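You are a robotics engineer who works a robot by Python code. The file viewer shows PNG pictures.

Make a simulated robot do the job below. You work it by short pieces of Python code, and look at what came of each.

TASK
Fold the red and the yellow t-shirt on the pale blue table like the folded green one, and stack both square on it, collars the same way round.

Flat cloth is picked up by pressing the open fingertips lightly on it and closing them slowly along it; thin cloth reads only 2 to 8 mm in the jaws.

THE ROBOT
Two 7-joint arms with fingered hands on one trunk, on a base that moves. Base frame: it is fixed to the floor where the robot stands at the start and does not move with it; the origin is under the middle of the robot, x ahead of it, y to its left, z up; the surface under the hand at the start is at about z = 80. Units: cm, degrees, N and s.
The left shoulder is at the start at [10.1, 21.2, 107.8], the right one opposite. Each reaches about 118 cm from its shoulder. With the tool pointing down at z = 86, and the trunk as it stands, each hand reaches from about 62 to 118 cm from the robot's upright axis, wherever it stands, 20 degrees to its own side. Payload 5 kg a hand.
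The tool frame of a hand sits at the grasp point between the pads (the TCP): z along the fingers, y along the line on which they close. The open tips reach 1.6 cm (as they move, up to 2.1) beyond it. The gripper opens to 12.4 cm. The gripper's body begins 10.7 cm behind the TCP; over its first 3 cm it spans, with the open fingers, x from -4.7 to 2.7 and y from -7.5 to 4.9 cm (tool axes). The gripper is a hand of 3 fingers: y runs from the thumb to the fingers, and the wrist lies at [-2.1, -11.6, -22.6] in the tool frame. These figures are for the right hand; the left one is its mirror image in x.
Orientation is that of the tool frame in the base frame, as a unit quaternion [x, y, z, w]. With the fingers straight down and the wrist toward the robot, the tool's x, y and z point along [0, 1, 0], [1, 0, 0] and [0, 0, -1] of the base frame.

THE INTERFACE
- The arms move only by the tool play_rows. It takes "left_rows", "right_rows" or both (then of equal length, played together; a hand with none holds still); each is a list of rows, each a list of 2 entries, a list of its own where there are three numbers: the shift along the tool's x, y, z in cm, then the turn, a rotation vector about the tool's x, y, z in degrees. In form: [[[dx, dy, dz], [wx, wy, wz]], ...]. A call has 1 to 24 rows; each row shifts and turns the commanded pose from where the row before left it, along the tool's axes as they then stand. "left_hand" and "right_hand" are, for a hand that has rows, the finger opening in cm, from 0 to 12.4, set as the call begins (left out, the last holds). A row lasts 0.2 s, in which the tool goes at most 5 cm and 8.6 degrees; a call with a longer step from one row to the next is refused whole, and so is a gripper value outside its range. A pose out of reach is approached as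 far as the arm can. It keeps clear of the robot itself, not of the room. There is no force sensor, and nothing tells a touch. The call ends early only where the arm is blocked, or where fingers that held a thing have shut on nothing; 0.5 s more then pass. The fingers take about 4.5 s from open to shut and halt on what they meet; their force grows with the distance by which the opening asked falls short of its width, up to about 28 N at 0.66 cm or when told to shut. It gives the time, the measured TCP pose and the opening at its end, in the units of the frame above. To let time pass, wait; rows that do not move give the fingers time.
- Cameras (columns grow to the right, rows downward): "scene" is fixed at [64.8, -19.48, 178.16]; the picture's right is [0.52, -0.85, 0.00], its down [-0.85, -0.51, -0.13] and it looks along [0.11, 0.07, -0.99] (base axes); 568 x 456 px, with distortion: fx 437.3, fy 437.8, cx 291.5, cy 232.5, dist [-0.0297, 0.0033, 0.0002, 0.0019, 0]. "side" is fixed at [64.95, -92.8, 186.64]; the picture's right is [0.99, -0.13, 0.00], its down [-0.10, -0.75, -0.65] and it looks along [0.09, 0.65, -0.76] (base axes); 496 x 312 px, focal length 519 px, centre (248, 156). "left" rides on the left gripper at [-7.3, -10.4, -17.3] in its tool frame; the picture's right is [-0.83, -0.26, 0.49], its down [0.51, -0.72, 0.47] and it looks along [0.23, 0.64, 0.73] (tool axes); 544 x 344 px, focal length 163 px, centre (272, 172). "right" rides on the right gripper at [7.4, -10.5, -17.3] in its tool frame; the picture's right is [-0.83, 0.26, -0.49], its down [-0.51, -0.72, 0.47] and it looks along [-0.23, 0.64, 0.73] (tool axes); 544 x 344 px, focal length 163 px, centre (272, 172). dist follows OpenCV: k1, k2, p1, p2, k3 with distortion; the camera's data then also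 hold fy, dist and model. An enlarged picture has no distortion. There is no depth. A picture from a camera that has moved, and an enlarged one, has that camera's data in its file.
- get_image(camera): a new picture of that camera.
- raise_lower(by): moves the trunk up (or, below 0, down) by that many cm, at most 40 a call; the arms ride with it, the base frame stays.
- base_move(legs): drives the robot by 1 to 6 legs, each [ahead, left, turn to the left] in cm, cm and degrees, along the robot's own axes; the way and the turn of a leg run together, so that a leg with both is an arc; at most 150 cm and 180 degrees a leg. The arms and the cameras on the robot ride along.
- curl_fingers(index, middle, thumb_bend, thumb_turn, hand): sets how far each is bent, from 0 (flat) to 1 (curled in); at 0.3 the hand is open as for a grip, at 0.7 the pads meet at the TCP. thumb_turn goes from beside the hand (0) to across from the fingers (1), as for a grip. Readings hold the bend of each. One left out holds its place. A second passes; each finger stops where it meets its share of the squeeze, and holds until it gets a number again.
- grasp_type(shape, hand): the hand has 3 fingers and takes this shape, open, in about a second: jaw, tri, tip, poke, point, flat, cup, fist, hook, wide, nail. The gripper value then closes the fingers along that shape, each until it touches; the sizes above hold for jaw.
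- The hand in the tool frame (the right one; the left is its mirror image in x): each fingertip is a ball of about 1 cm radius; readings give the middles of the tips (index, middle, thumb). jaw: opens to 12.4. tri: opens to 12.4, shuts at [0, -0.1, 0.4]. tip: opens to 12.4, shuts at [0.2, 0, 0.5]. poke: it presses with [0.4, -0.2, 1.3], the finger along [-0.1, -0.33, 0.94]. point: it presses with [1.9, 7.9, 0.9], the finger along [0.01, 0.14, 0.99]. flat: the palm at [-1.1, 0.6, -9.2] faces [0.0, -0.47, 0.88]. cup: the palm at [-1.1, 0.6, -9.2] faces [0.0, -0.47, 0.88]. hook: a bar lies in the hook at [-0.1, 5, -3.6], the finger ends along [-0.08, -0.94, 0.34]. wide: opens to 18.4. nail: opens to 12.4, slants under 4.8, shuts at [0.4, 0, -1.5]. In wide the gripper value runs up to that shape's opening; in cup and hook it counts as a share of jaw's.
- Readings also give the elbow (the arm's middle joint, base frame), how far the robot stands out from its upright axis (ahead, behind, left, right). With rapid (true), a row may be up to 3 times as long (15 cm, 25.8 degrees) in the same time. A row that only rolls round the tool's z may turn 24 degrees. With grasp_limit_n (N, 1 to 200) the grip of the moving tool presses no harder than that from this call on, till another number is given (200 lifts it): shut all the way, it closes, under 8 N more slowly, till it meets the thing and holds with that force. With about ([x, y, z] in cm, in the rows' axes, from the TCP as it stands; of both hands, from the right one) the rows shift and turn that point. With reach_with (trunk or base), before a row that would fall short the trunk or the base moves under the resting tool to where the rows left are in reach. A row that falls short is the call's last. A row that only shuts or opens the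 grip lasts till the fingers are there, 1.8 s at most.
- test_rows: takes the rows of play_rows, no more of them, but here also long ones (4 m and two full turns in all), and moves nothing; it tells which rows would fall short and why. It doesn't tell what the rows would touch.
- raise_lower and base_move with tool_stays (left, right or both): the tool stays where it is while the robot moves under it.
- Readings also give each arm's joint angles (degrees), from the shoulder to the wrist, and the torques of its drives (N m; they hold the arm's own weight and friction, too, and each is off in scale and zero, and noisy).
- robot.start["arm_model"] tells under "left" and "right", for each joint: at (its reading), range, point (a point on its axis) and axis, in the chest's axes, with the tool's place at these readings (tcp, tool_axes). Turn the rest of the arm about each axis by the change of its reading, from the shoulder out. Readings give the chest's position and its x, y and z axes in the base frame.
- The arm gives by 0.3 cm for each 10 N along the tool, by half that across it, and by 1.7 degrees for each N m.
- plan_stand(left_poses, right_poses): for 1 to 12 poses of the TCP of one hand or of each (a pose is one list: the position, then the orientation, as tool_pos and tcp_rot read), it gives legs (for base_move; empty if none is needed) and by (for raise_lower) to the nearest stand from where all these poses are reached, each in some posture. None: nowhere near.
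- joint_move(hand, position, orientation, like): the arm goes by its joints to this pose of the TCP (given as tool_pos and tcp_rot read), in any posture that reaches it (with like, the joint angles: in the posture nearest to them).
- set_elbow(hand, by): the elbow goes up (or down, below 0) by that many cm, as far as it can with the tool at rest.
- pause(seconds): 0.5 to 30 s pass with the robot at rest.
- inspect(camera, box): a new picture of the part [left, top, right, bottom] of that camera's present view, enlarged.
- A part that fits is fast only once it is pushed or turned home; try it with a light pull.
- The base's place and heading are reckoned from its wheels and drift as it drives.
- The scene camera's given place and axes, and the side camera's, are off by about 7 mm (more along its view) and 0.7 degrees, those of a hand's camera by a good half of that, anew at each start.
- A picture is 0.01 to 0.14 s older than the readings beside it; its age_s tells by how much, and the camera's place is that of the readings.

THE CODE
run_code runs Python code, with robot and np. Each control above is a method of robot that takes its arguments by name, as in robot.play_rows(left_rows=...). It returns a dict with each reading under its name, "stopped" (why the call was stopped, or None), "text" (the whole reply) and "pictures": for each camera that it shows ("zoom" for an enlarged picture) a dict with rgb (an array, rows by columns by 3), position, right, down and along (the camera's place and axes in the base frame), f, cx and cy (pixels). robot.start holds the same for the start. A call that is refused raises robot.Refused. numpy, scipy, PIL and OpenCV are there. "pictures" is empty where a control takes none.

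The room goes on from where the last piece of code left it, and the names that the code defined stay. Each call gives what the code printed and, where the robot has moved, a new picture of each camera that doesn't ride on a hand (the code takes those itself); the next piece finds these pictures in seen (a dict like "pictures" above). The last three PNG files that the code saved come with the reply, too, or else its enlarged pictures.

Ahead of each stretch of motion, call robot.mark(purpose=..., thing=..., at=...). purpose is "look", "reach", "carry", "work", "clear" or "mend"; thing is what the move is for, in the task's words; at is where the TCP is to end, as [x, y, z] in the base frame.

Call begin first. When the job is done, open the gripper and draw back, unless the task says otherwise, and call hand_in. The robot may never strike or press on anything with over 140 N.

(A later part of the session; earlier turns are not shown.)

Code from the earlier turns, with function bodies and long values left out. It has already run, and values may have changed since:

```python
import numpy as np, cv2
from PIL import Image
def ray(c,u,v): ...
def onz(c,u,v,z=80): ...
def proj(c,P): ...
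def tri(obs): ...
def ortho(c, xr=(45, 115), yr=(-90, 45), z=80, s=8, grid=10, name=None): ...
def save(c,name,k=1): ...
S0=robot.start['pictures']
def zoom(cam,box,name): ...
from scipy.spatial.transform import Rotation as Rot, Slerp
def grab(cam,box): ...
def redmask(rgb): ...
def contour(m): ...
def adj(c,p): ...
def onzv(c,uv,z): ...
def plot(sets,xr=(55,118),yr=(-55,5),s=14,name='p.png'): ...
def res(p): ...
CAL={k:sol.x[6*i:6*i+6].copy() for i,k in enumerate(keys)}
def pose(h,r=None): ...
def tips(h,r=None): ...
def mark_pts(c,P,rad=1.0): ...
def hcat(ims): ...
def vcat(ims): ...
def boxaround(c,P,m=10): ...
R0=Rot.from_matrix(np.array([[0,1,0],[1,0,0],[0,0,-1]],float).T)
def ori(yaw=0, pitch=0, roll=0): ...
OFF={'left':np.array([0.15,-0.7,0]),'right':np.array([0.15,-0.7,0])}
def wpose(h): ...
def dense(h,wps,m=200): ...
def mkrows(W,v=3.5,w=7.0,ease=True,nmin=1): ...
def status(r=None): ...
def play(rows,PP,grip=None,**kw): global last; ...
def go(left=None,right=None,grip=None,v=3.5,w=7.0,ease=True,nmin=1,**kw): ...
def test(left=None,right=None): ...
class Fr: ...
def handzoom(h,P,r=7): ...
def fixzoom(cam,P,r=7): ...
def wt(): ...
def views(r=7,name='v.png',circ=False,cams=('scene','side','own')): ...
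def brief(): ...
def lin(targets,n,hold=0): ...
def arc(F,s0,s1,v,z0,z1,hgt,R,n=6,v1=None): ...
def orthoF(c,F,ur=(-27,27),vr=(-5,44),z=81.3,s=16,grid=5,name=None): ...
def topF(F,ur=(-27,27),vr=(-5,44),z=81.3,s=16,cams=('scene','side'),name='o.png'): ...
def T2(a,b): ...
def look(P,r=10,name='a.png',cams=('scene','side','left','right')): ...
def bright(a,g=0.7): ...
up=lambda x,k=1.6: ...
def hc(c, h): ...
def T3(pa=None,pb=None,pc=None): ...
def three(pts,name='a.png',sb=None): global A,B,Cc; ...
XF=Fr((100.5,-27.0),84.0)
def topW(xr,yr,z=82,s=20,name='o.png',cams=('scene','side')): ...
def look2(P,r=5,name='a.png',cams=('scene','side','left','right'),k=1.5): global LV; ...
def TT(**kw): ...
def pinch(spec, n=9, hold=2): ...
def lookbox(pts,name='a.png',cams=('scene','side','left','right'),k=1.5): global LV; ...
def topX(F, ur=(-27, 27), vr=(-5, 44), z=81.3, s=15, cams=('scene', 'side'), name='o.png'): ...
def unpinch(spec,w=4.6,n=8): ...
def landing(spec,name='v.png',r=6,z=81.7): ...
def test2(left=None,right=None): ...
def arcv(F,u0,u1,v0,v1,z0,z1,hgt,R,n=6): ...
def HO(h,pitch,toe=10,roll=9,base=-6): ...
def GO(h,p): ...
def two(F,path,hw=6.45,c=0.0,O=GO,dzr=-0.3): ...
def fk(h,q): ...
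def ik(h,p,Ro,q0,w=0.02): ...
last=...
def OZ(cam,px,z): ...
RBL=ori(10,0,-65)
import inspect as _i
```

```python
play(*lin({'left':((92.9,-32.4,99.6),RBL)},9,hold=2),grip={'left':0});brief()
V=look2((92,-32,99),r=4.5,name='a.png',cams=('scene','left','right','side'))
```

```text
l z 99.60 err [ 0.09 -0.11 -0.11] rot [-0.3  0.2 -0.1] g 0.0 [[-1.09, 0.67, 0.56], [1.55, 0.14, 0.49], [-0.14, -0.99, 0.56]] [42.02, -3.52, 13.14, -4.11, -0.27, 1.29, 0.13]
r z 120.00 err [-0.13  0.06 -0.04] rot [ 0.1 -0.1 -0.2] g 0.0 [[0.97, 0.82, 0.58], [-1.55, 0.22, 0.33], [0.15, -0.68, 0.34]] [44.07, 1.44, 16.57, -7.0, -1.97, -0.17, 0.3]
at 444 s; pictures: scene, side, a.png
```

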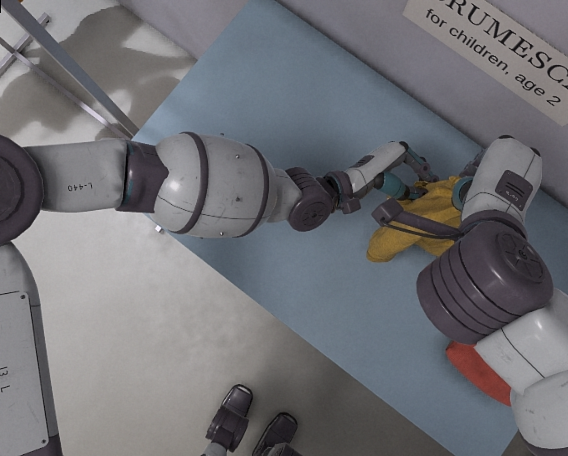

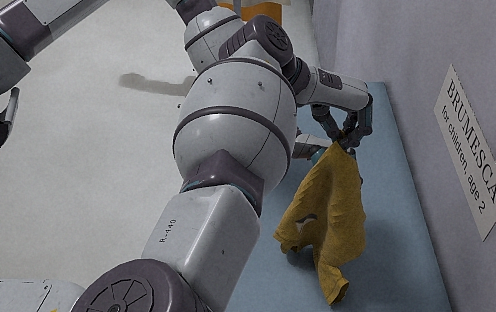

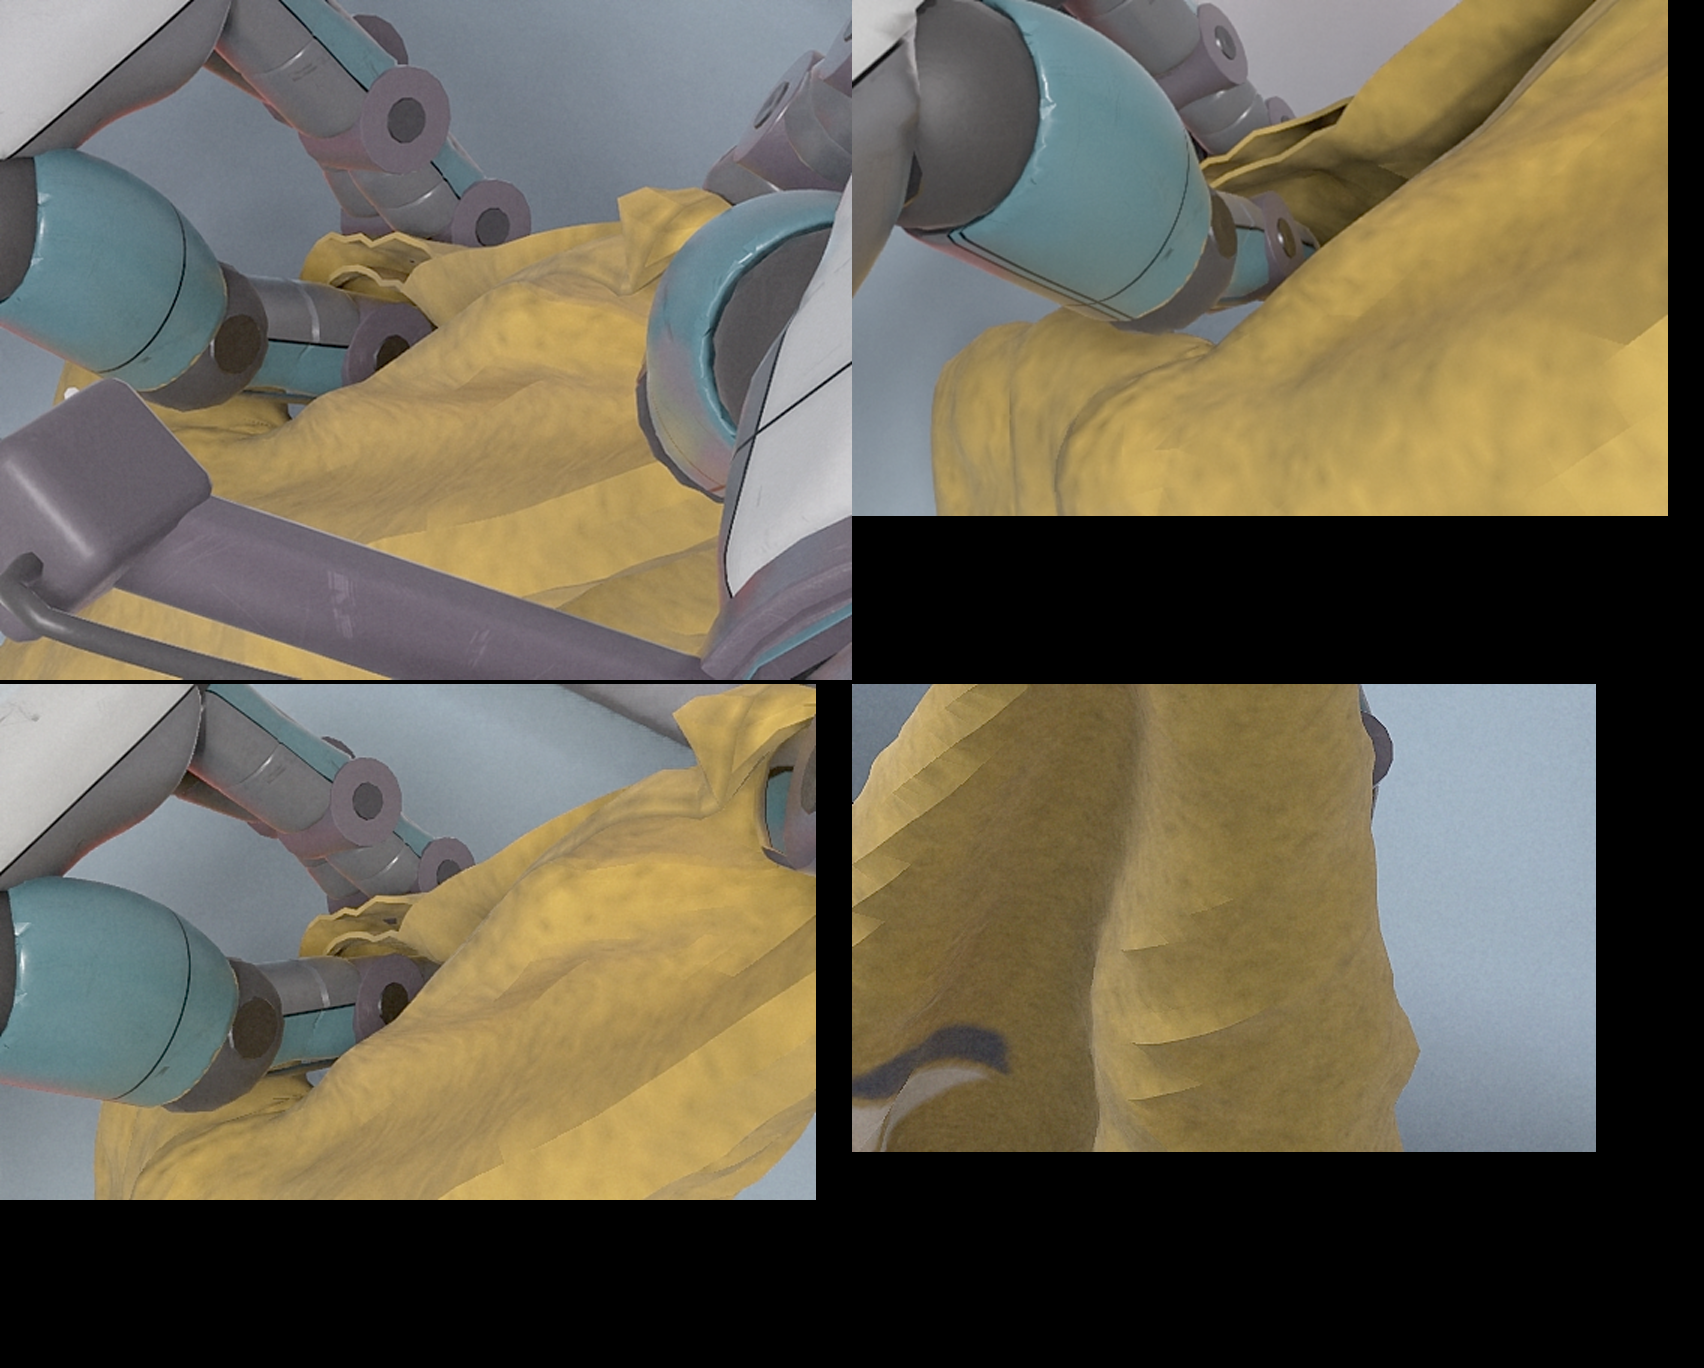

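```python
for h in('left','right'): print([j['range'] for j in robot.start['arm_model'][h]['joints']] if 'joints' in robot.start['arm_model'][h] else robot.start['arm_model'][h])
def spreadpath(vend=26,zend=121,L0=20.8,L1=22,yawR=120,pR=-14,n=6,RL1=ori(-10,-5,-15)):
    pl,Rl=wpose('left');pr,Rr=wpose('right')
    d0=(pl-pr)/np.linalg.norm(pl-pr);d1=np.array([XF.u[0],XF.u[1],0]);pr1=np.array(XF(-L1/2,vend,zend))
    Ls=[];Rs=[];ang=np.arccos(d0@d1)
    for i in range(1,n+1):
        k=i/n;d=(np.sin((1-k)*ang)*d0+np.sin(k*ang)*d1)/np.sin(ang);p=pr+(pr1-pr)*k
        Rs.append((p,ori(-8+(yawR+8)*k,10+(pR-10)*k,0)))
        Ls.append((p+d*(L0+(L1-L0)*k),Slerp([0,1],Rot.concatenate([Rl,RL1]))(k)))
    return Ls,Rs
Ls,Rs=spreadpath()
for a,b in zip(Ls,Rs): print(np.round(a[0],1),np.round(b[0],1))
r=test2(Ls,Rs)
```

```text
{'at': [147.72, 47.69, -76.71, 123.81, 81.75, -96.85, 74.32], 'range': [[-66.0, 170.0], [-23.0, 147.0], [-147.0, 147.0], [2.0, 144.0], [-164.0, 164.0], [-115.0, 115.0], [-172.0, 172.0]], 'point': [[2.0, 12.79, 0.0], [2.0, 21.17, 0.0], [7.16, 31.78, 8.17], [19.88, 54.2, 29.85], [20.74, 41.59, 37.12], [19.47, 12.88, 45.85], [24.75, 12.87, 44.32]], 'axis': [[0.0, -1.0, 0.0], [-0.8454, 0.0, 0.5341], [-0.3595, -0.7395, -0.5691], [0.9136, -0.1548, -0.376], [0.0423, 0.9558, -0.2908], [-0.2692, -0.2694, -0.9246], [-0.9603, 0.0026, 0.2788]], 'slides': [False, False, False, False, False, False, False], 'tcp': [42.24, 10.69, 34.74], 'tool_axes': [[0.0027, 1.0, 0.0001], [0.8006, -0.0023, 0.5992], [0.5991, -0.0015, -0.8006]]}
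{'at': [35.92, 87.1, 27.04, 117.95, 83.37, -81.66, 26.62], 'range': [[-66.0, 170.0], [-23.0, 147.0], [-147.0, 147.0], [2.0, 144.0], [-164.0, 164.0], [-115.0, 115.0], [-172.0, 172.0]], 'point': [[2.0, -12.8, 0.0], [2.0, -21.17, 0.0], [2.43, -35.51, -0.59], [5.06, -69.04, 1.23], [11.4, -65.92, 13.99], [23.05, -52.47, 38.18], [28.32, -52.43, 36.61]], 'axis': [[0.0, -1.0, 0.0], [-0.8098, 0.0, -0.5867], [0.0297, -0.9987, -0.041], [-0.89, -0.0451, 0.4537], [0.388, 0.4477, 0.8056], [0.1351, -0.8923, 0.4308], [0.9583, 0.0073, -0.2855]], 'slides': [False, False, False, False, False, False, False], 'tcp': [45.74, -50.17, 26.9], 'tool_axes': [[-0.008, 1.0, -0.0015], [0.8048, 0.0073, 0.5936], [0.5935, 0.0036, -0.8048]]}
[ 90.8 -27.5 100.5] [ 86.3 -33.2 120.2]
[ 88.3 -23.  102.6] [ 83.7 -33.6 120.3]
[ 85.6 -19.  106. ] [ 81.2 -34.  120.5]
[ 82.6 -15.9 110.3] [ 78.6 -34.4 120.7]
[ 79.3 -14.  115.4] [ 76.  -34.8 120.8]
[ 75.8 -13.3 121. ] [ 73.5 -35.2 121. ]
left hand would fall short: row 3, 4, 5, 6 (row 3: joint 3, 5 at its end (1 is at the shoulder); short by 6.1 cm and 10.0 degrees; another posture of the arm reaches the last pose; with reach_with the robot looks for a place from which the rows are in reach)
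left fingertips at the last pose, as now bent (base frame): [[77.1, -15.6, 120.7], [77.0, -13.4, 120.2], [75.5, -14.5, 120.7]]
right fingertips at the last pose, as now bent (base frame): [[72.3, -35.7, 120.2], [74.7, -34.9, 120.5], [73.7, -36.5, 120.7]]
at 444 s; pictures: scene, side
```

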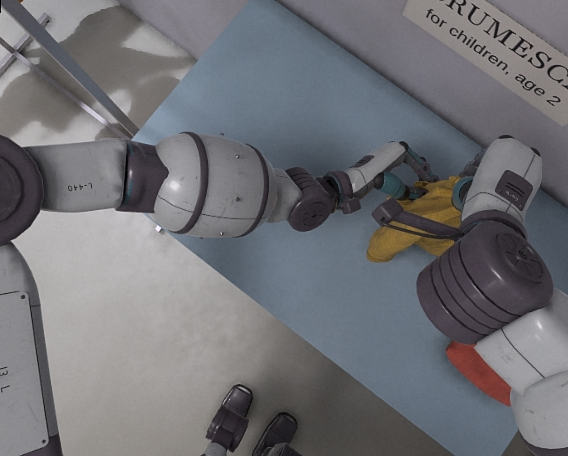

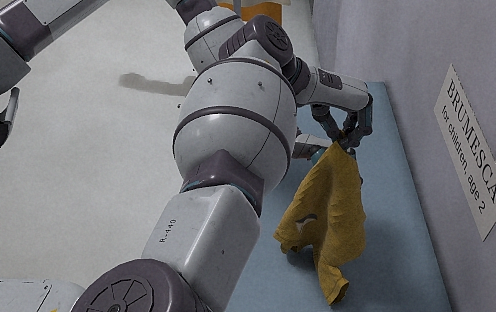

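```python
from scipy.optimize import least_squares
q0=np.array(last['left_joint angles'],float)
print(fk('left',q0)[0],pose('left')[0])
def ypr(R):
    M=(R*R0.inv()).as_euler('ZYX',degrees=True);return np.round([M[0],-M[1],M[2]],0)
Ls,Rs=spreadpath(n=8)
qE=ik('left',Ls[-1][0]+OFF['left'],Ls[-1][1],np.array([125,45,-100,105,80,-60,50.]));print(np.round(qE),np.round(fk('left',qE)[2],1))
rg=np.array(robot.start['arm_model']['left']['range'])
def along(Ls,qE,ks):
    out=[]
    for (p,_),k in zip(Ls,ks):
        qt=q0+(qE-q0)*k
        f=lambda q:np.r_[fk('left',q)[0]-(p+OFF['left']),np.array([.01,.01,.01,.01,.05,.05,.05])*(q-qt)]
        q=least_squares(f,qt,bounds=(rg[:,0],rg[:,1])).x;R=Rot.from_matrix(fk('left',q)[1]);out.append((p,R));print(np.round(q),ypr(R))
    return out
L2=along(Ls,qE,np.arange(1,9)/8)
r=test2(L2,Rs)
```

```text
[ 93.80830036 -33.1456675   99.52061626] [ 93.79 -33.21  99.49]
[141.  66. -88. 117.  95. -73.  50.] [[ 19.2 -22.7 122.1]
 [ 19.3 -14.3 122.1]
 [ 24.8  -1.2 124.3]
 [ 40.8  27.7 130.7]
 [ 51.4  18.9 135.4]
 [ 68.4  -4.6 143.1]
 [ 71.1  -6.2 138.6]]
[ 141.   45. -137.  106.  137.   12.   41.] [  6.  -4. -63.]
[ 140.   52. -132.  106.  131.   -0.   42.] [  3.  -6. -61.]
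[ 140.   58. -126.  106.  125.  -12.   43.] [ -0.  -8. -57.]
[ 139.   62. -119.  107.  119.  -24.   45.] [ -3.  -8. -52.]
[ 139.   66. -112.  109.  113.  -37.   46.] [ -6.  -9. -45.]
[ 140.   67. -104.  111.  107.  -49.   47.] [ -8.  -8. -37.]
[140.  67. -96. 113. 101. -61.  49.] [ -9.  -7. -26.]
[141.  66. -88. 117.  95. -73.  50.] [-10.  -5. -15.]
every row is in reach
left fingertips at the last pose, as now bent (base frame): [[77.0, -15.6, 120.7], [77.0, -13.4, 120.2], [75.5, -14.5, 120.7]]
right fingertips at the last pose, as now bent (base frame): [[72.3, -35.8, 120.2], [74.7, -35.0, 120.5], [73.7, -36.6, 120.7]]
at 444 s; pictures: scene, side
```

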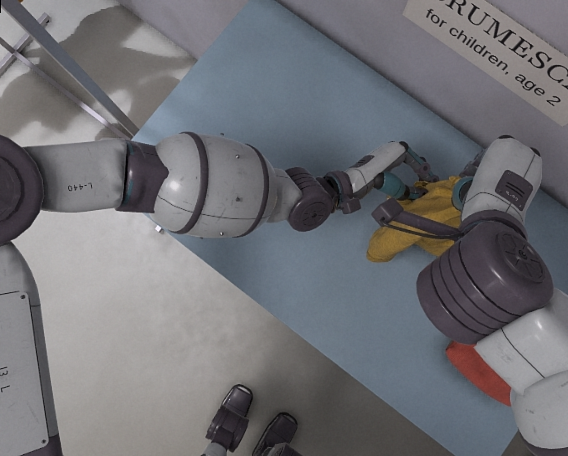

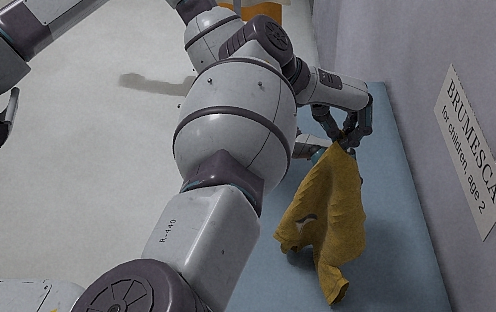

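```python
def spreadpath(c,vend,zend=121,L0=20.8,L1=21.5,yawR=120,pR=-14,n=8,RL1=ori(-10,-5,-15)):
    pl,Rl=wpose('left');pr,Rr=wpose('right')
    d0=(pl-pr)/np.linalg.norm(pl-pr);d1=np.array([XF.u[0],XF.u[1],0]);pr1=np.array(XF(c-L1/2,vend,zend))
    Ls=[];Rs=[];ang=np.arccos(d0@d1)
    for i in range(1,n+1):
        k=i/n;d=(np.sin((1-k)*ang)*d0+np.sin(k*ang)*d1)/np.sin(ang);p=pr+(pr1-pr)*k
        Rs.append((p,ori(-8+(yawR+8)*k,10+(pR-10)*k,0)))
        Ls.append((p+d*(L0+(L1-L0)*k),Slerp([0,1],Rot.concatenate([Rl,RL1]))(k)))
    return Ls,Rs
Ls,Rs=spreadpath(-2.5,24,zend=122)
qE=ik('left',Ls[-1][0]+OFF['left'],Ls[-1][1],np.array([125,45,-100,105,80,-60,50.]));print(np.round(qE),np.round(fk('left',qE)[2][3],1))
L2=along(Ls,qE,np.arange(1,9)/8)
r=test2(L2,Rs)
if 'every row is in reach' in r['text']:
    robot.mark(purpose='work',thing='yellow t-shirt: spread the hem',at=list(map(float,L2[-1][0]+OFF['left'])))
    go(left=L2,right=Rs,v=2.5,w=7)
    status();brief()
    lookbox([(x,y,z) for x in (66,90) for y in (-48,-6) for z in (82,124)],name='a.png')
```

```text
[141.  62. -89. 115.  94. -73.  52.] [ 43.6  25.8 132. ]
[ 141.   45. -137.  106.  137.   12.   41.] [  6.  -3. -63.]
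[ 140.   51. -132.  106.  131.   -0.   43.] [  3.  -6. -60.]
[ 140.   56. -126.  106.  125.  -12.   44.] [ -1.  -7. -57.]
[ 140.   60. -119.  106.  119.  -24.   46.] [ -4.  -8. -51.]
[ 140.   63. -112.  107.  113.  -37.   47.] [ -6.  -8. -45.]
[ 140.   64. -104.  109.  106.  -49.   49.] [ -8.  -8. -36.]
[141.  64. -97. 112. 100. -61.  50.] [ -9.  -7. -26.]
[141.  62. -89. 115.  94. -73.  52.] [-10.  -5. -15.]
every row is in reach
left fingertips at the last pose, as now bent (base frame): [[78.8, -18.6, 121.7], [78.7, -16.3, 121.1], [77.3, -17.4, 121.7]]
right fingertips at the last pose, as now bent (base frame): [[74.0, -38.2, 121.2], [76.4, -37.4, 121.5], [75.4, -39.0, 121.7]]
left world [ 77.49 -16.55 122.01] err [-0.   -0.26  0.01] 0.4deg grip 0.0 q [152.2, 60.6, -102.4, 114.6, 97.6, -67.2, 51.9] elb [42.09, 25.51, 136.2]
    tips [[77.77, -17.83, 121.63], [77.92, -15.61, 121.06], [76.4, -16.72, 121.73]] tau [32.24, -11.17, 14.8, -6.66, -0.33, 0.83, 0.21]
right world [ 75.17 -37.62 121.97] err [-0.08  0.05 -0.03] 0.1deg grip 0.0 q [133.3, 31.8, -80.1, 95.1, 123.0, -92.0, -51.1] elb [59.61, -79.2, 133.51]
    tips [[74.02, -37.67, 121.17], [76.36, -36.75, 121.5], [75.45, -38.26, 121.67]] tau [44.25, 0.76, 16.63, -3.97, 0.43, -0.27, 0.16]
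l z 122.00 err [-0.   -0.26  0.01] rot [ 0.2  0.2 -0.3] g 0.0 [[-1.09, 0.53, 0.63], [1.2, 0.35, 0.64], [-0.25, -1.02, 0.45]] [32.24, -11.17, 14.8, -6.66, -0.33, 0.83, 0.21]
r z 122.00 err [-0.08  0.05 -0.03] rot [0.  0.1 0.1] g 0.0 [[1.02, 0.71, 0.65], [-1.46, 0.27, 0.42], [0.07, -0.6, 0.46]] [44.25, 0.76, 16.63, -3.97, 0.43, -0.27, 0.16]
at 451 s; pictures: scene, side, a.png
```

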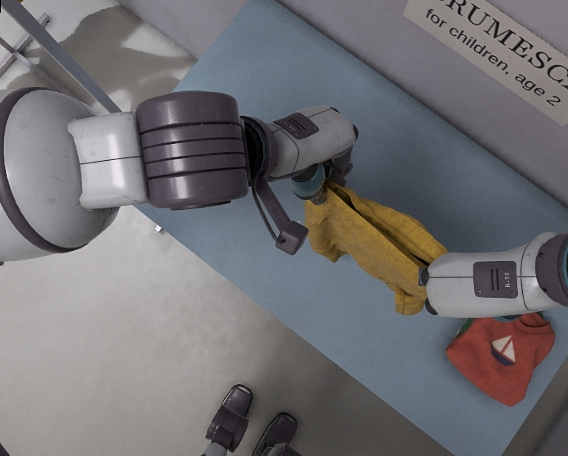

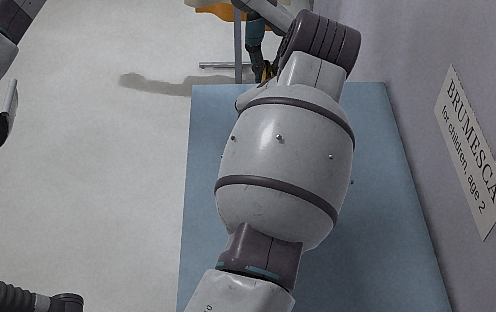

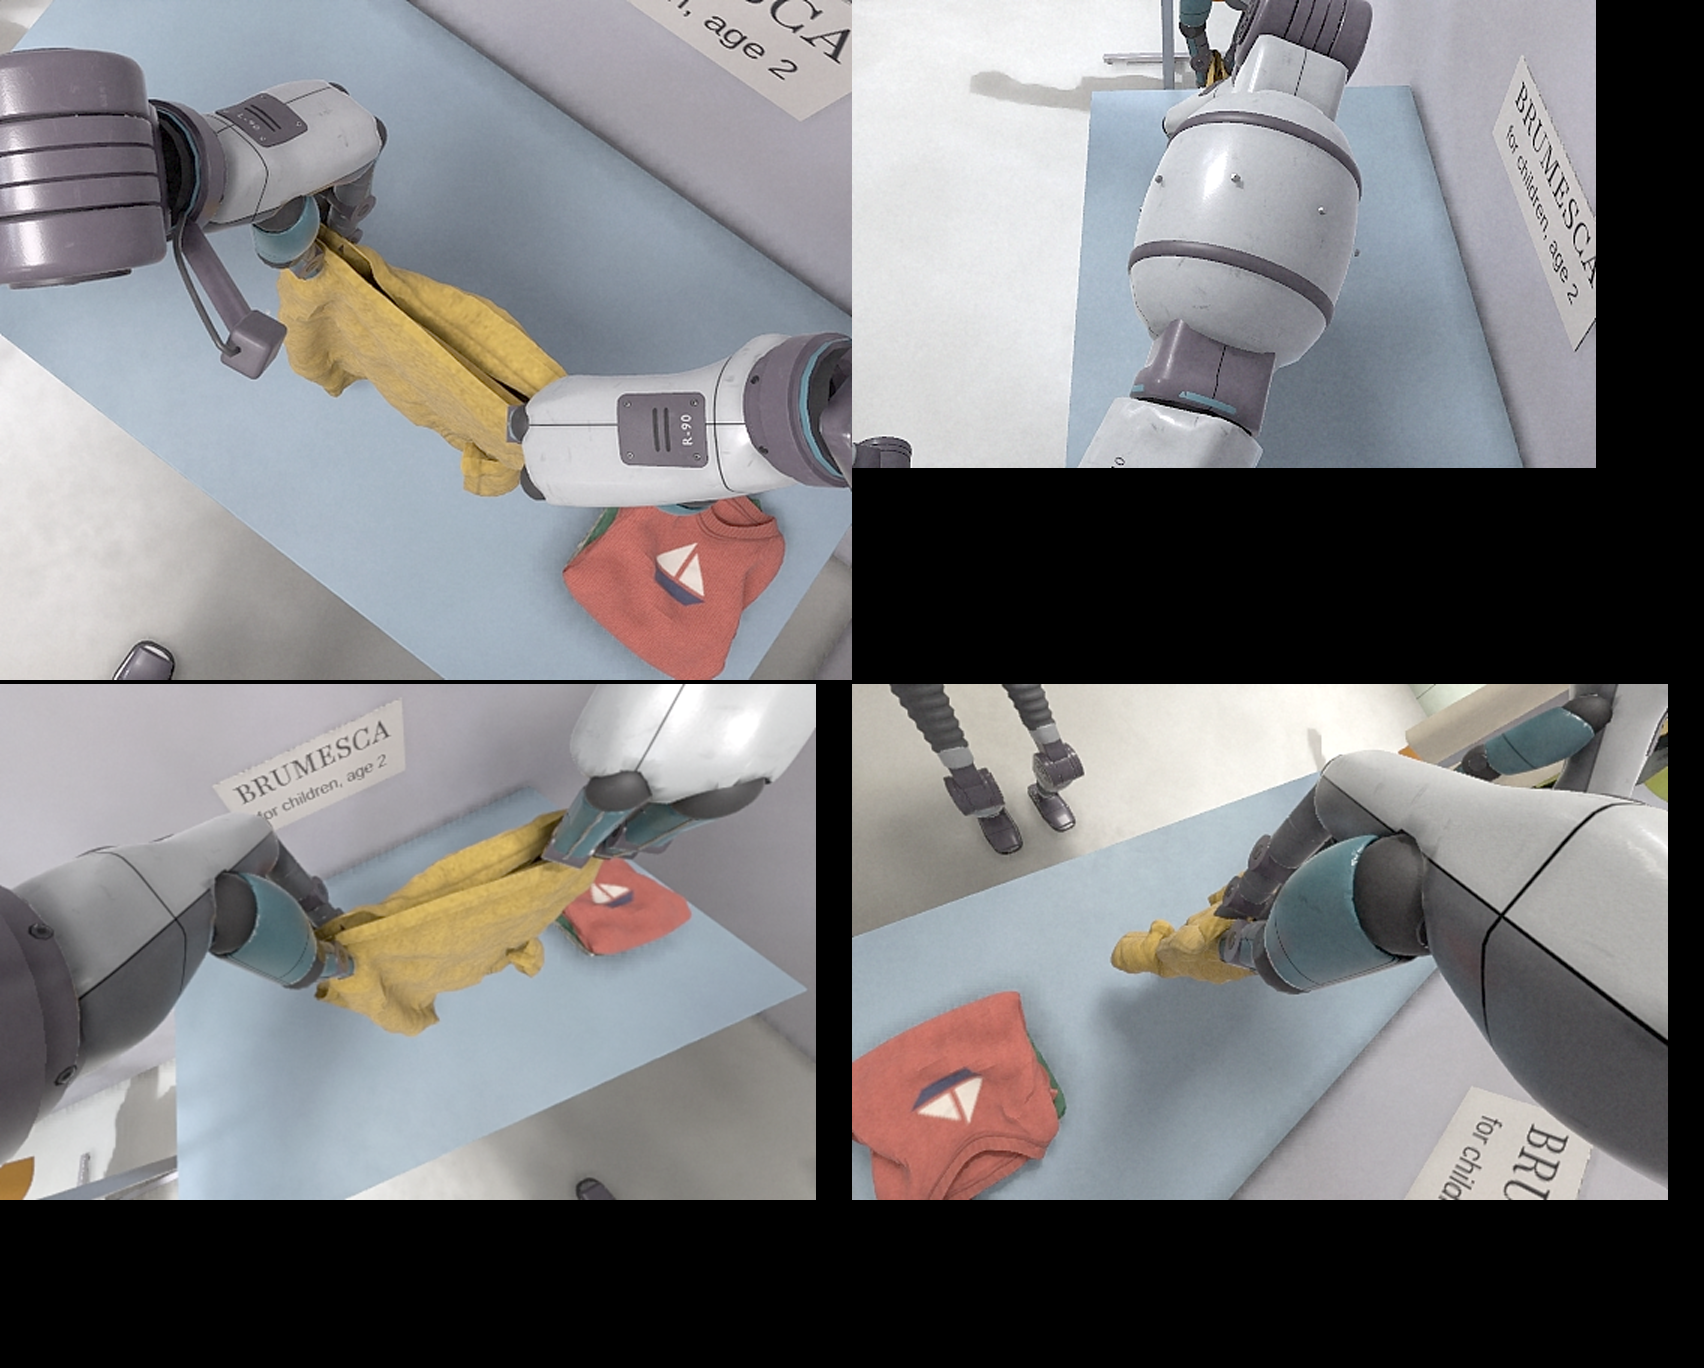

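```python
lookbox([(x,y,z) for x in (68,85) for y in (-48,-6) for z in (84,100)],name='a.png',cams=('scene','left'))
V1=LV
views(r=5,name='b.png',cams=('scene','own','other'))
LV=V1
```

```text
at 451 s; pictures: a.png, b.png
```

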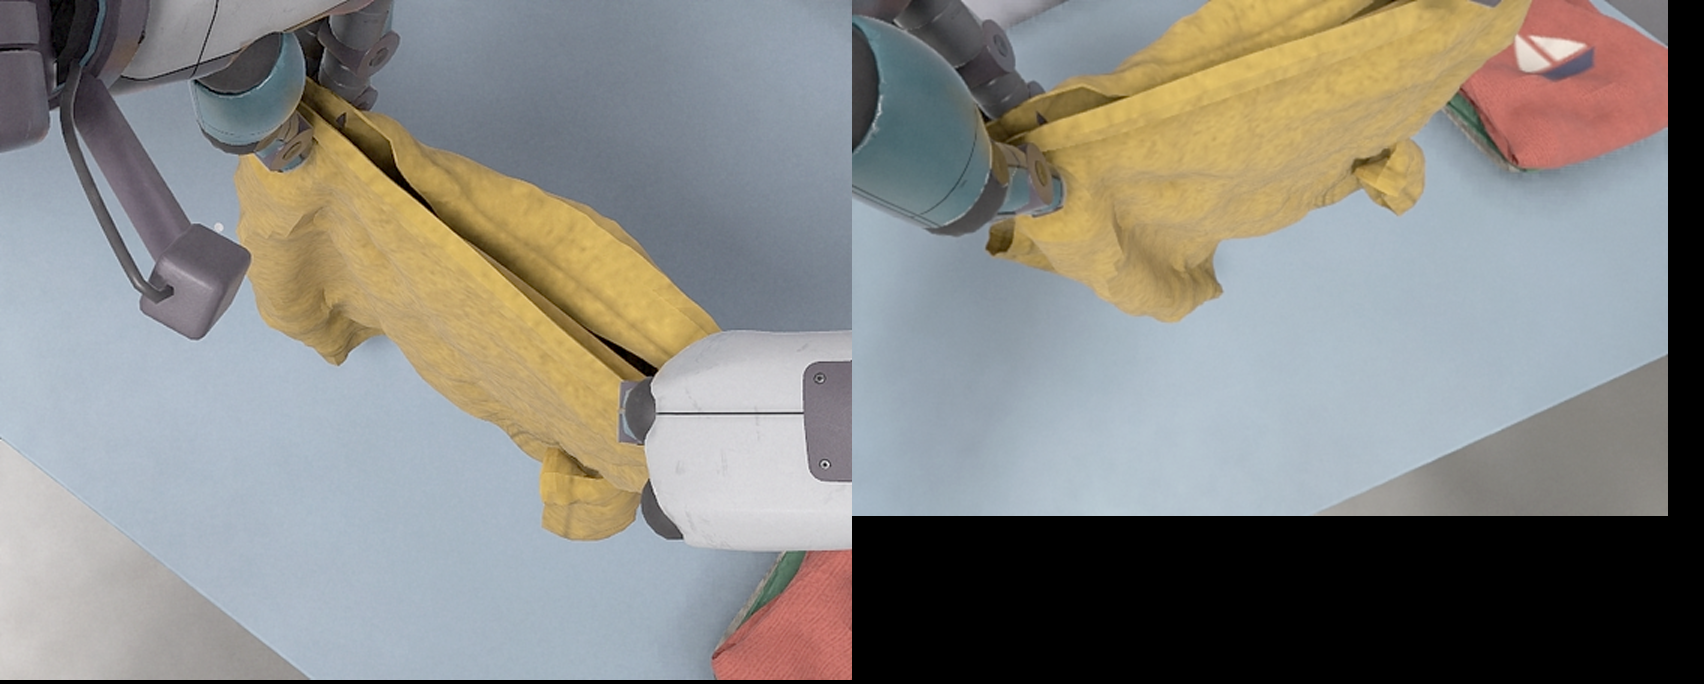

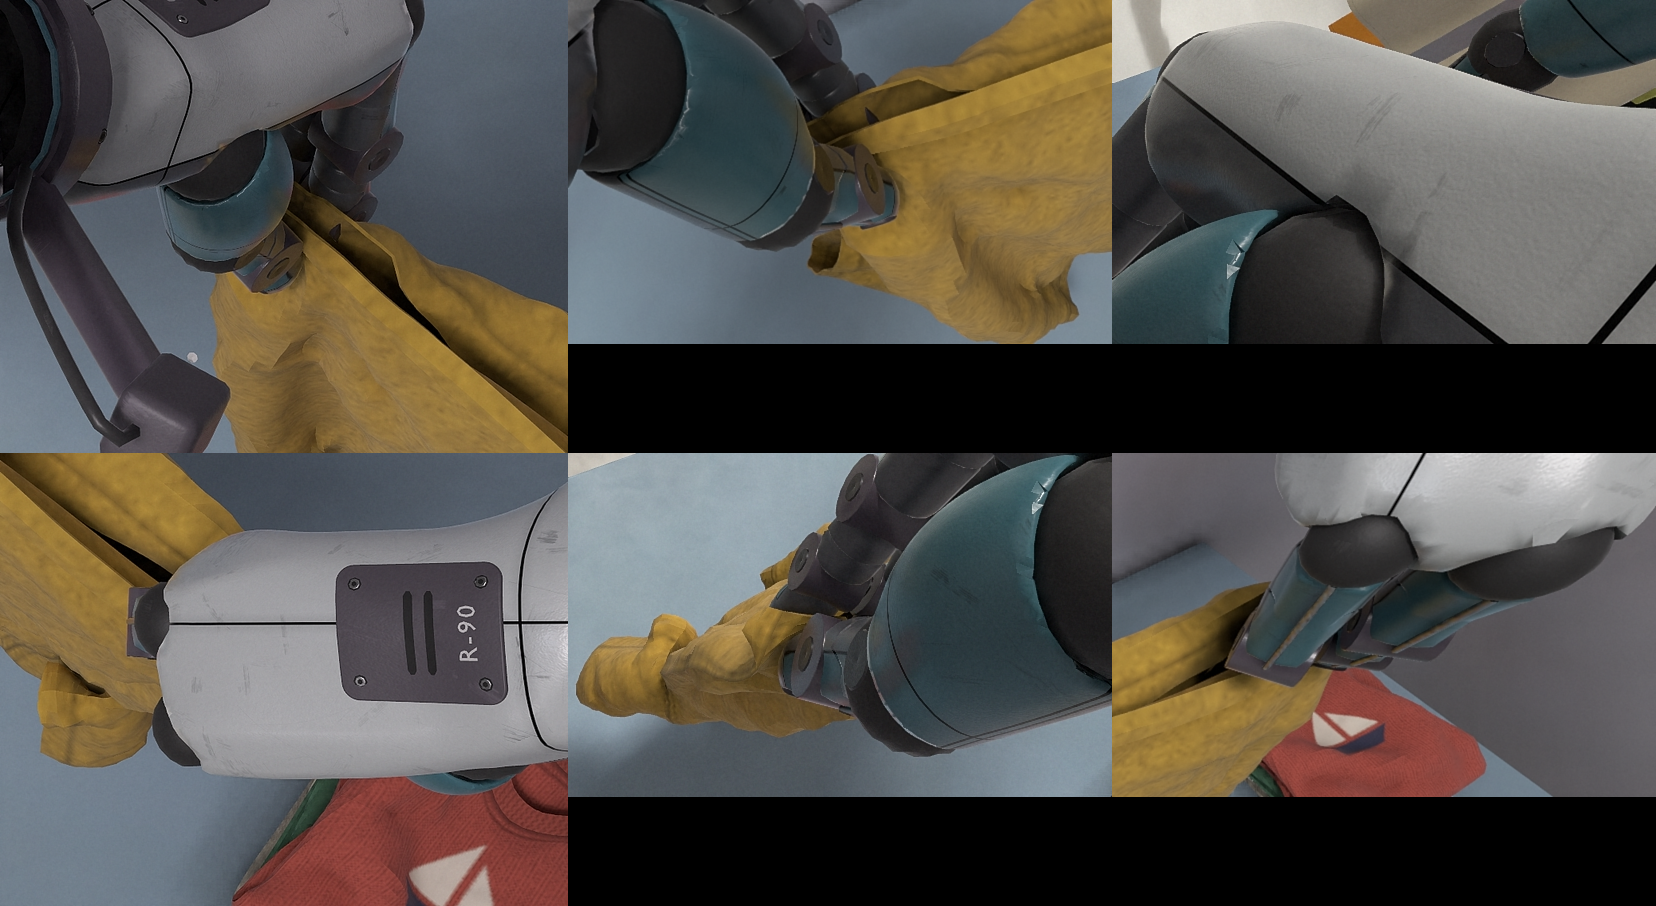

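```python
print(TT(scene=(342,363),left=(1222,295)))
print(TT(scene=(545,525),left=(1400,212)))
print(TT(scene=(550,450),left=(1360,170)))
print(TT(scene=(480,418),left=(1300,222)))
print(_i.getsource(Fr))
for nm,P in (('L',wpose('left')[0]),('R',wpose('right')[0])):
    d=P[:2]-XF.o[:2];print(nm,d@XF.u[:2],d@XF.v[:2])
```

```text
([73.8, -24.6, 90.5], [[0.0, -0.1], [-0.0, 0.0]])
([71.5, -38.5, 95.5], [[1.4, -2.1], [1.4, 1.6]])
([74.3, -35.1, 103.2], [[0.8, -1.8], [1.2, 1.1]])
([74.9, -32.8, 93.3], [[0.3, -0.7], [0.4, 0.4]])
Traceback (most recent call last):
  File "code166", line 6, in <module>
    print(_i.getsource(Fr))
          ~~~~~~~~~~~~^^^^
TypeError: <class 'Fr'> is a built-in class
at 451 s; pictures: none, as the robot has not moved
```

```python
def uv(P,F=XF): d=np.array(P)[:2]-np.array(F.o)[:2];return np.round([d@np.array(F.u)[:2],d@np.array(F.v)[:2]],1)
print(uv(wpose('left')[0]),uv(wpose('right')[0]))
for z in(84,88,92): P=OZ('left',(1000,238),z);print(z,P,uv(P))
c=adj(S0['scene'],CAL['scene'])
for px in((250,0),(400,105),(568,222)): P=onz(c,*px,80.6);print(np.round(P,1),uv(P))
def laypath(pts,hw=10.65):
    return ([(XF(c+hw,v,z),ori(-10,pl,rl)) for c,v,z,pl,rl,yr,pr in pts],[(XF(c-hw,v,z-0.2),ori(yr,pr,0)) for c,v,z,pl,rl,yr,pr in pts])
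for vv in(36,40,44,48):
    L,R=laypath([(-3,vv,120,-10,-15,120,-14)]);r=test2(L,R)
    q=ik('left',np.array(L[0][0])+OFF['left'],L[0][1],np.array(last['left_joint angles'],float));print(vv,np.round(q),np.round(fk('left',q)[2][3]))
```

```text
[ 8.2 24. ] [-13.2  24. ]
84 [90.1 -8.9 84. ] [16.9 12.2]
88 [88.6 -9.5 88. ] [16.2 13.7]
92 [ 87.1 -10.2  92. ] [15.3 15.1]
[118.7  24.8  80.6] [ 53.4 -12.7]
[114.1 -19.4  80.6] [  9.  -12.7]
[109.9 -65.6  80.6] [-37.4 -13.3]
every row is in reach
left fingertips at the last pose, as now bent (base frame): [[66.6, -17.9, 119.7], [66.6, -15.6, 119.1], [65.2, -16.7, 119.8]]
right fingertips at the last pose, as now bent (base frame): [[62.1, -37.4, 119.0], [64.5, -36.5, 119.2], [63.6, -38.0, 119.5]]
36 [ 156.   69. -102.  129.  101.  -73.   58.] [ 36.  29. 134.]
every row is in reach
left fingertips at the last pose, as now bent (base frame): [[62.6, -17.5, 119.7], [62.6, -15.2, 119.1], [61.2, -16.3, 119.8]]
right fingertips at the last pose, as now bent (base frame): [[58.1, -37.0, 119.0], [60.5, -36.1, 119.2], [59.7, -37.6, 119.5]]
40 [ 157.   73. -100.  134.  102.  -75.   60.] [ 34.  30. 133.]
every row is in reach
left fingertips at the last pose, as now bent (base frame): [[58.7, -17.1, 119.7], [58.6, -14.8, 119.2], [57.2, -15.9, 119.8]]
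right fingertips at the last pose, as now bent (base frame): [[54.2, -36.6, 119.0], [56.5, -35.6, 119.2], [55.7, -37.2, 119.5]]
44 [159.  76. -99. 138. 104. -77.  62.] [ 31.  31. 132.]
every row is in reach
left fingertips at the last pose, as now bent (base frame): [[54.7, -16.7, 119.7], [54.7, -14.4, 119.2], [53.3, -15.5, 119.8]]
right fingertips at the last pose, as now bent (base frame): [[50.2, -36.1, 119.0], [52.5, -35.2, 119.2], [51.7, -36.8, 119.5]]
48 [161.  79. -97. 142. 107. -79.  63.] [ 29.  32. 130.]
at 451 s; pictures: scene, side
```

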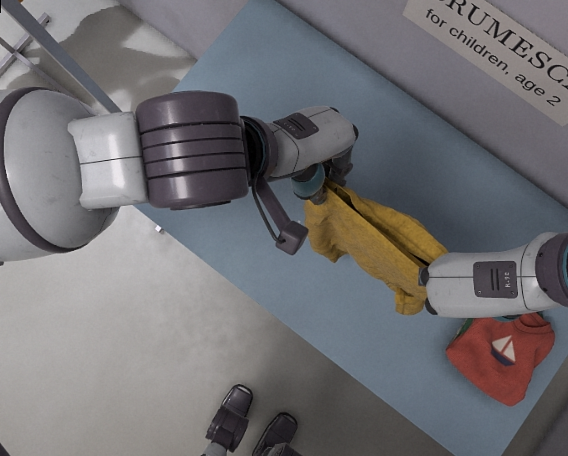

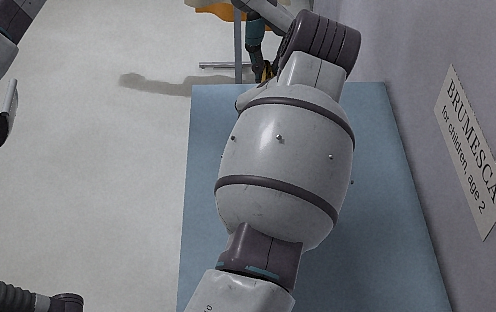

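```python
cs=adj(S0['scene'],CAL['scene']);cd=adj(S0['side'],CAL['side'])
print('foot',onz(cd,238,65,4),onz(cd,200,65,4),onz(cs,160,228,4))
for px in((60,58),(120,118)):
    best=min(((np.linalg.norm(tri([(cs,*px),(cd,238,v)])[1][0]),v) for v in range(-60,80,2)));print(best,tri([(cs,*px),(cd,238,best[1])])[0])
ims=[bright(robot.get_image(camera=c)['pictures'][c]['rgb']) for c in('left','right')]
Image.fromarray(vcat([hcat([cv2.resize(i,None,fx=1.6,fy=1.6) for i in ims]),hcat([bright(robot.start['pictures'][c]['rgb']) for c in('scene','side')]),hcat([bright(robot.start['pictures'][c]['rgb']) for c in('left','right')])])).save('a.png')
```

```text
foot [ 88.02712934 134.13267424   4.        ] [ 67.1153317  137.02103931   4.        ] [57.72254671 38.02414027  4.        ]
(np.float64(0.14142135623730953), 8) [ 78.86833667  40.53265766 100.62762919]
(np.float64(0.0), 76) [77.88745001 36.30895888 78.33590016]
at 451 s; pictures: a.png
```

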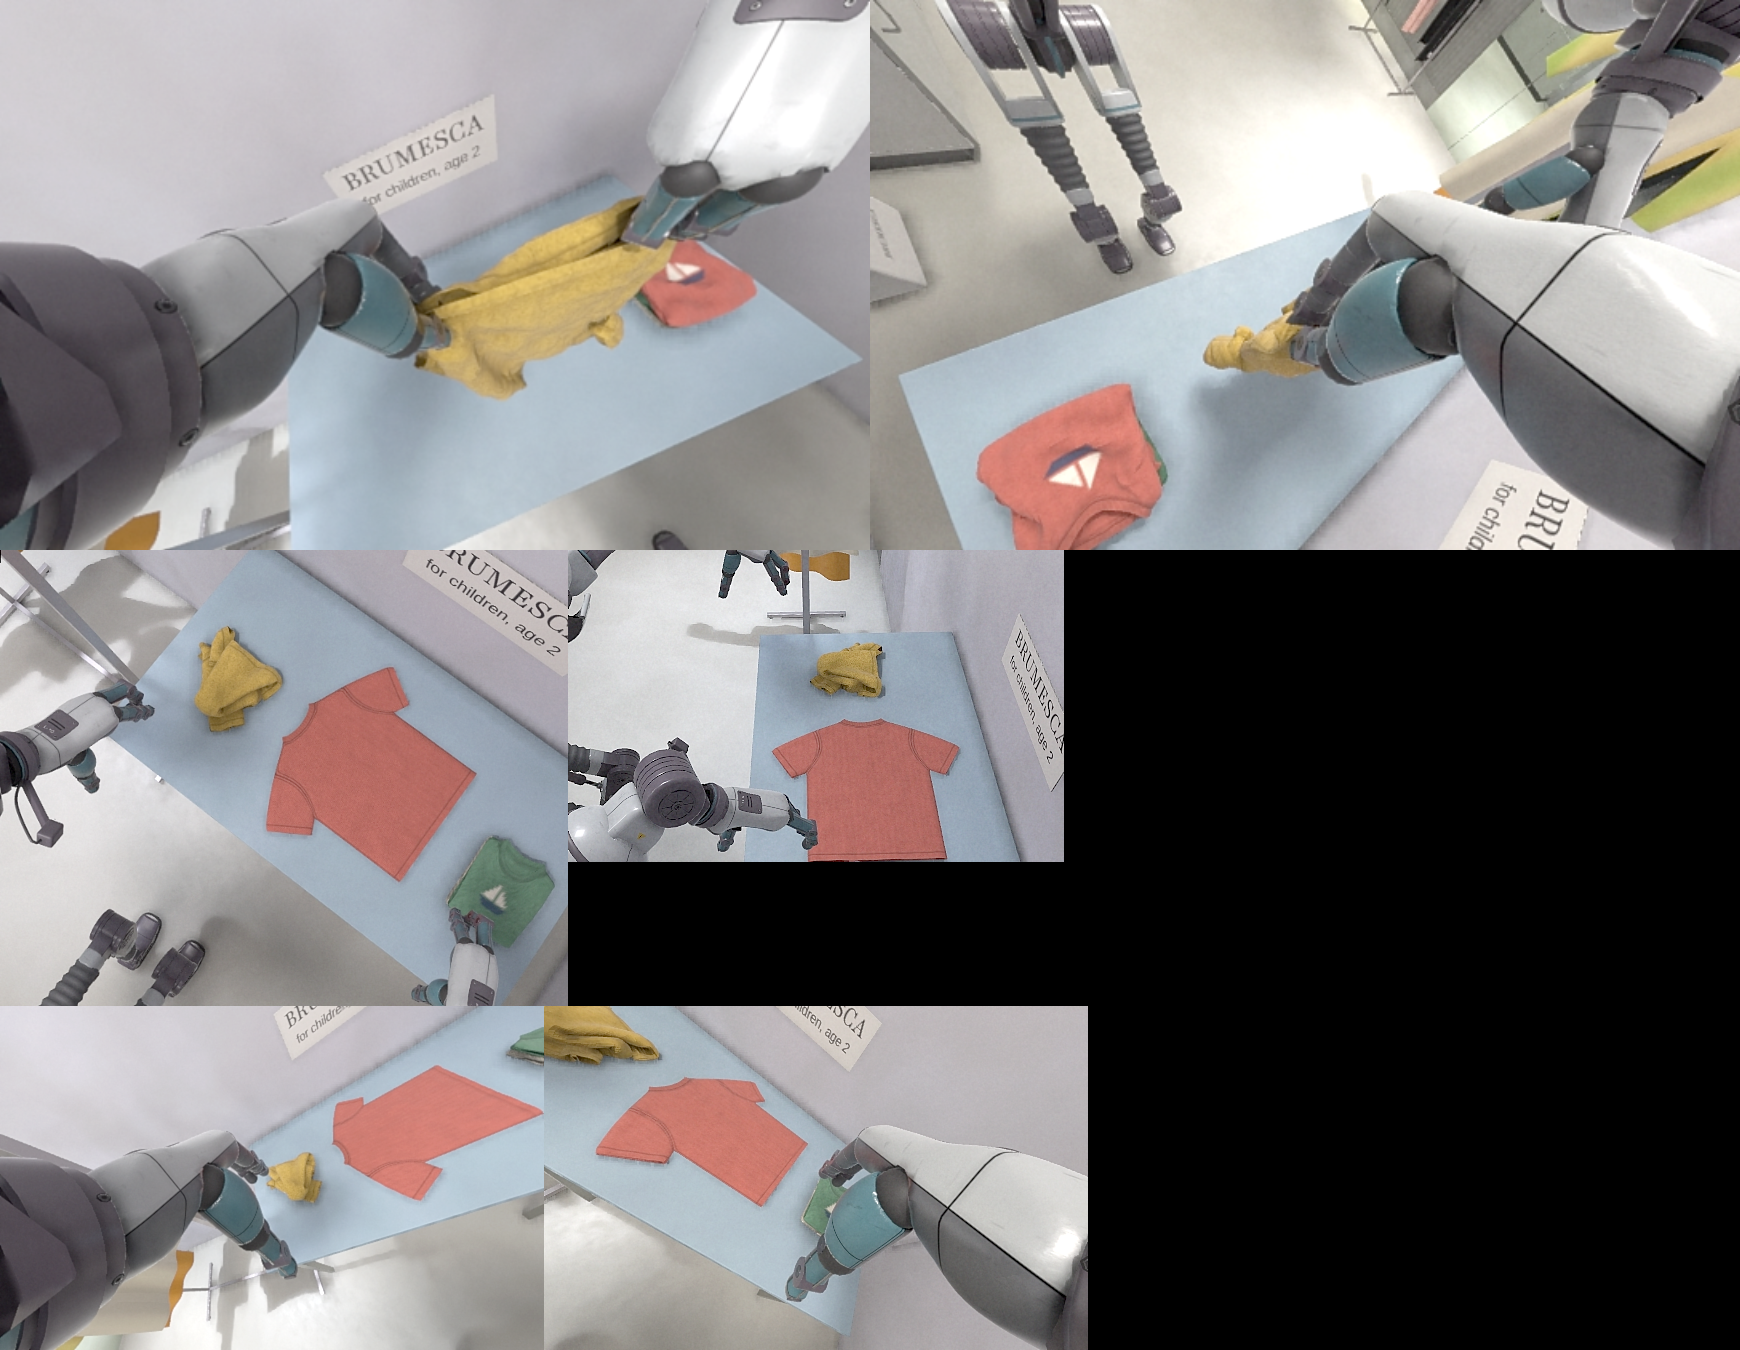

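```python
L,R=laypath([(-3,36,122,-8,-15,120,-14),(-3,45,118,-10,-15,120,-14),(-2.5,44,112,-12,-13,120,-14),(-2,35,107,-14,-12,120,-14),(-1.5,27,102,-16,-10,120,-14)])
r=test2(L,R)
if 'every row is in reach' in r['text']:
    robot.mark(purpose='carry',thing='yellow t-shirt: lay it face down',at=list(map(float,np.array(XF(10.6,4.5,83))+OFF['left'])))
    go(left=L,right=R,v=2.6,w=7)
    status();brief()
    lookbox([(x,y,z) for x in (52,82) for y in (-48,0) for z in (78,100)],name='a.png')
```

```text
every row is in reach
left fingertips at the last pose, as now bent (base frame): [[75.6, -17.2, 101.5], [75.6, -14.9, 101.2], [74.3, -16.0, 101.9]]
right fingertips at the last pose, as now bent (base frame): [[71.2, -36.9, 101.0], [73.6, -36.0, 101.2], [72.8, -37.5, 101.5]]
left world [ 74.59 -15.21 102.03] err [-0.01 -0.13  0.03] 0.6deg grip 0.0 q [131.7, 62.0, -100.1, 119.8, 84.8, -68.5, 54.5] elb [44.68, 26.11, 127.28]
    tips [[74.77, -16.44, 101.46], [74.88, -14.16, 101.14], [73.46, -15.34, 101.92]] tau [33.74, -3.76, 15.68, -2.28, -0.23, 0.57, 0.25]
right world [ 72.21 -36.24 101.77] err [-0.17  0.02 -0.03] 0.3deg grip 0.0 q [122.2, 35.1, -89.2, 107.1, 111.3, -76.7, -50.0] elb [59.8, -81.59, 124.71]
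    tips [[71.06, -36.28, 100.97], [73.4, -35.37, 101.3], [72.49, -36.88, 101.47]] tau [43.37, 2.38, 17.37, -1.37, 0.33, -0.06, 0.22]
l z 102.00 err [-0.01 -0.13  0.03] rot [-0.1  0.6 -0.3] g 0.0 [[-1.09, 0.53, 0.63], [1.2, 0.35, 0.64], [-0.25, -1.02, 0.45]] [33.74, -3.76, 15.68, -2.28, -0.23, 0.57, 0.25]
r z 101.80 err [-0.17  0.02 -0.03] rot [-0.2  0.1  0.2] g 0.0 [[1.02, 0.71, 0.65], [-1.46, 0.27, 0.42], [0.07, -0.6, 0.46]] [43.37, 2.38, 17.37, -1.37, 0.33, -0.06, 0.22]
at 456 s; pictures: scene, side, a.png
```

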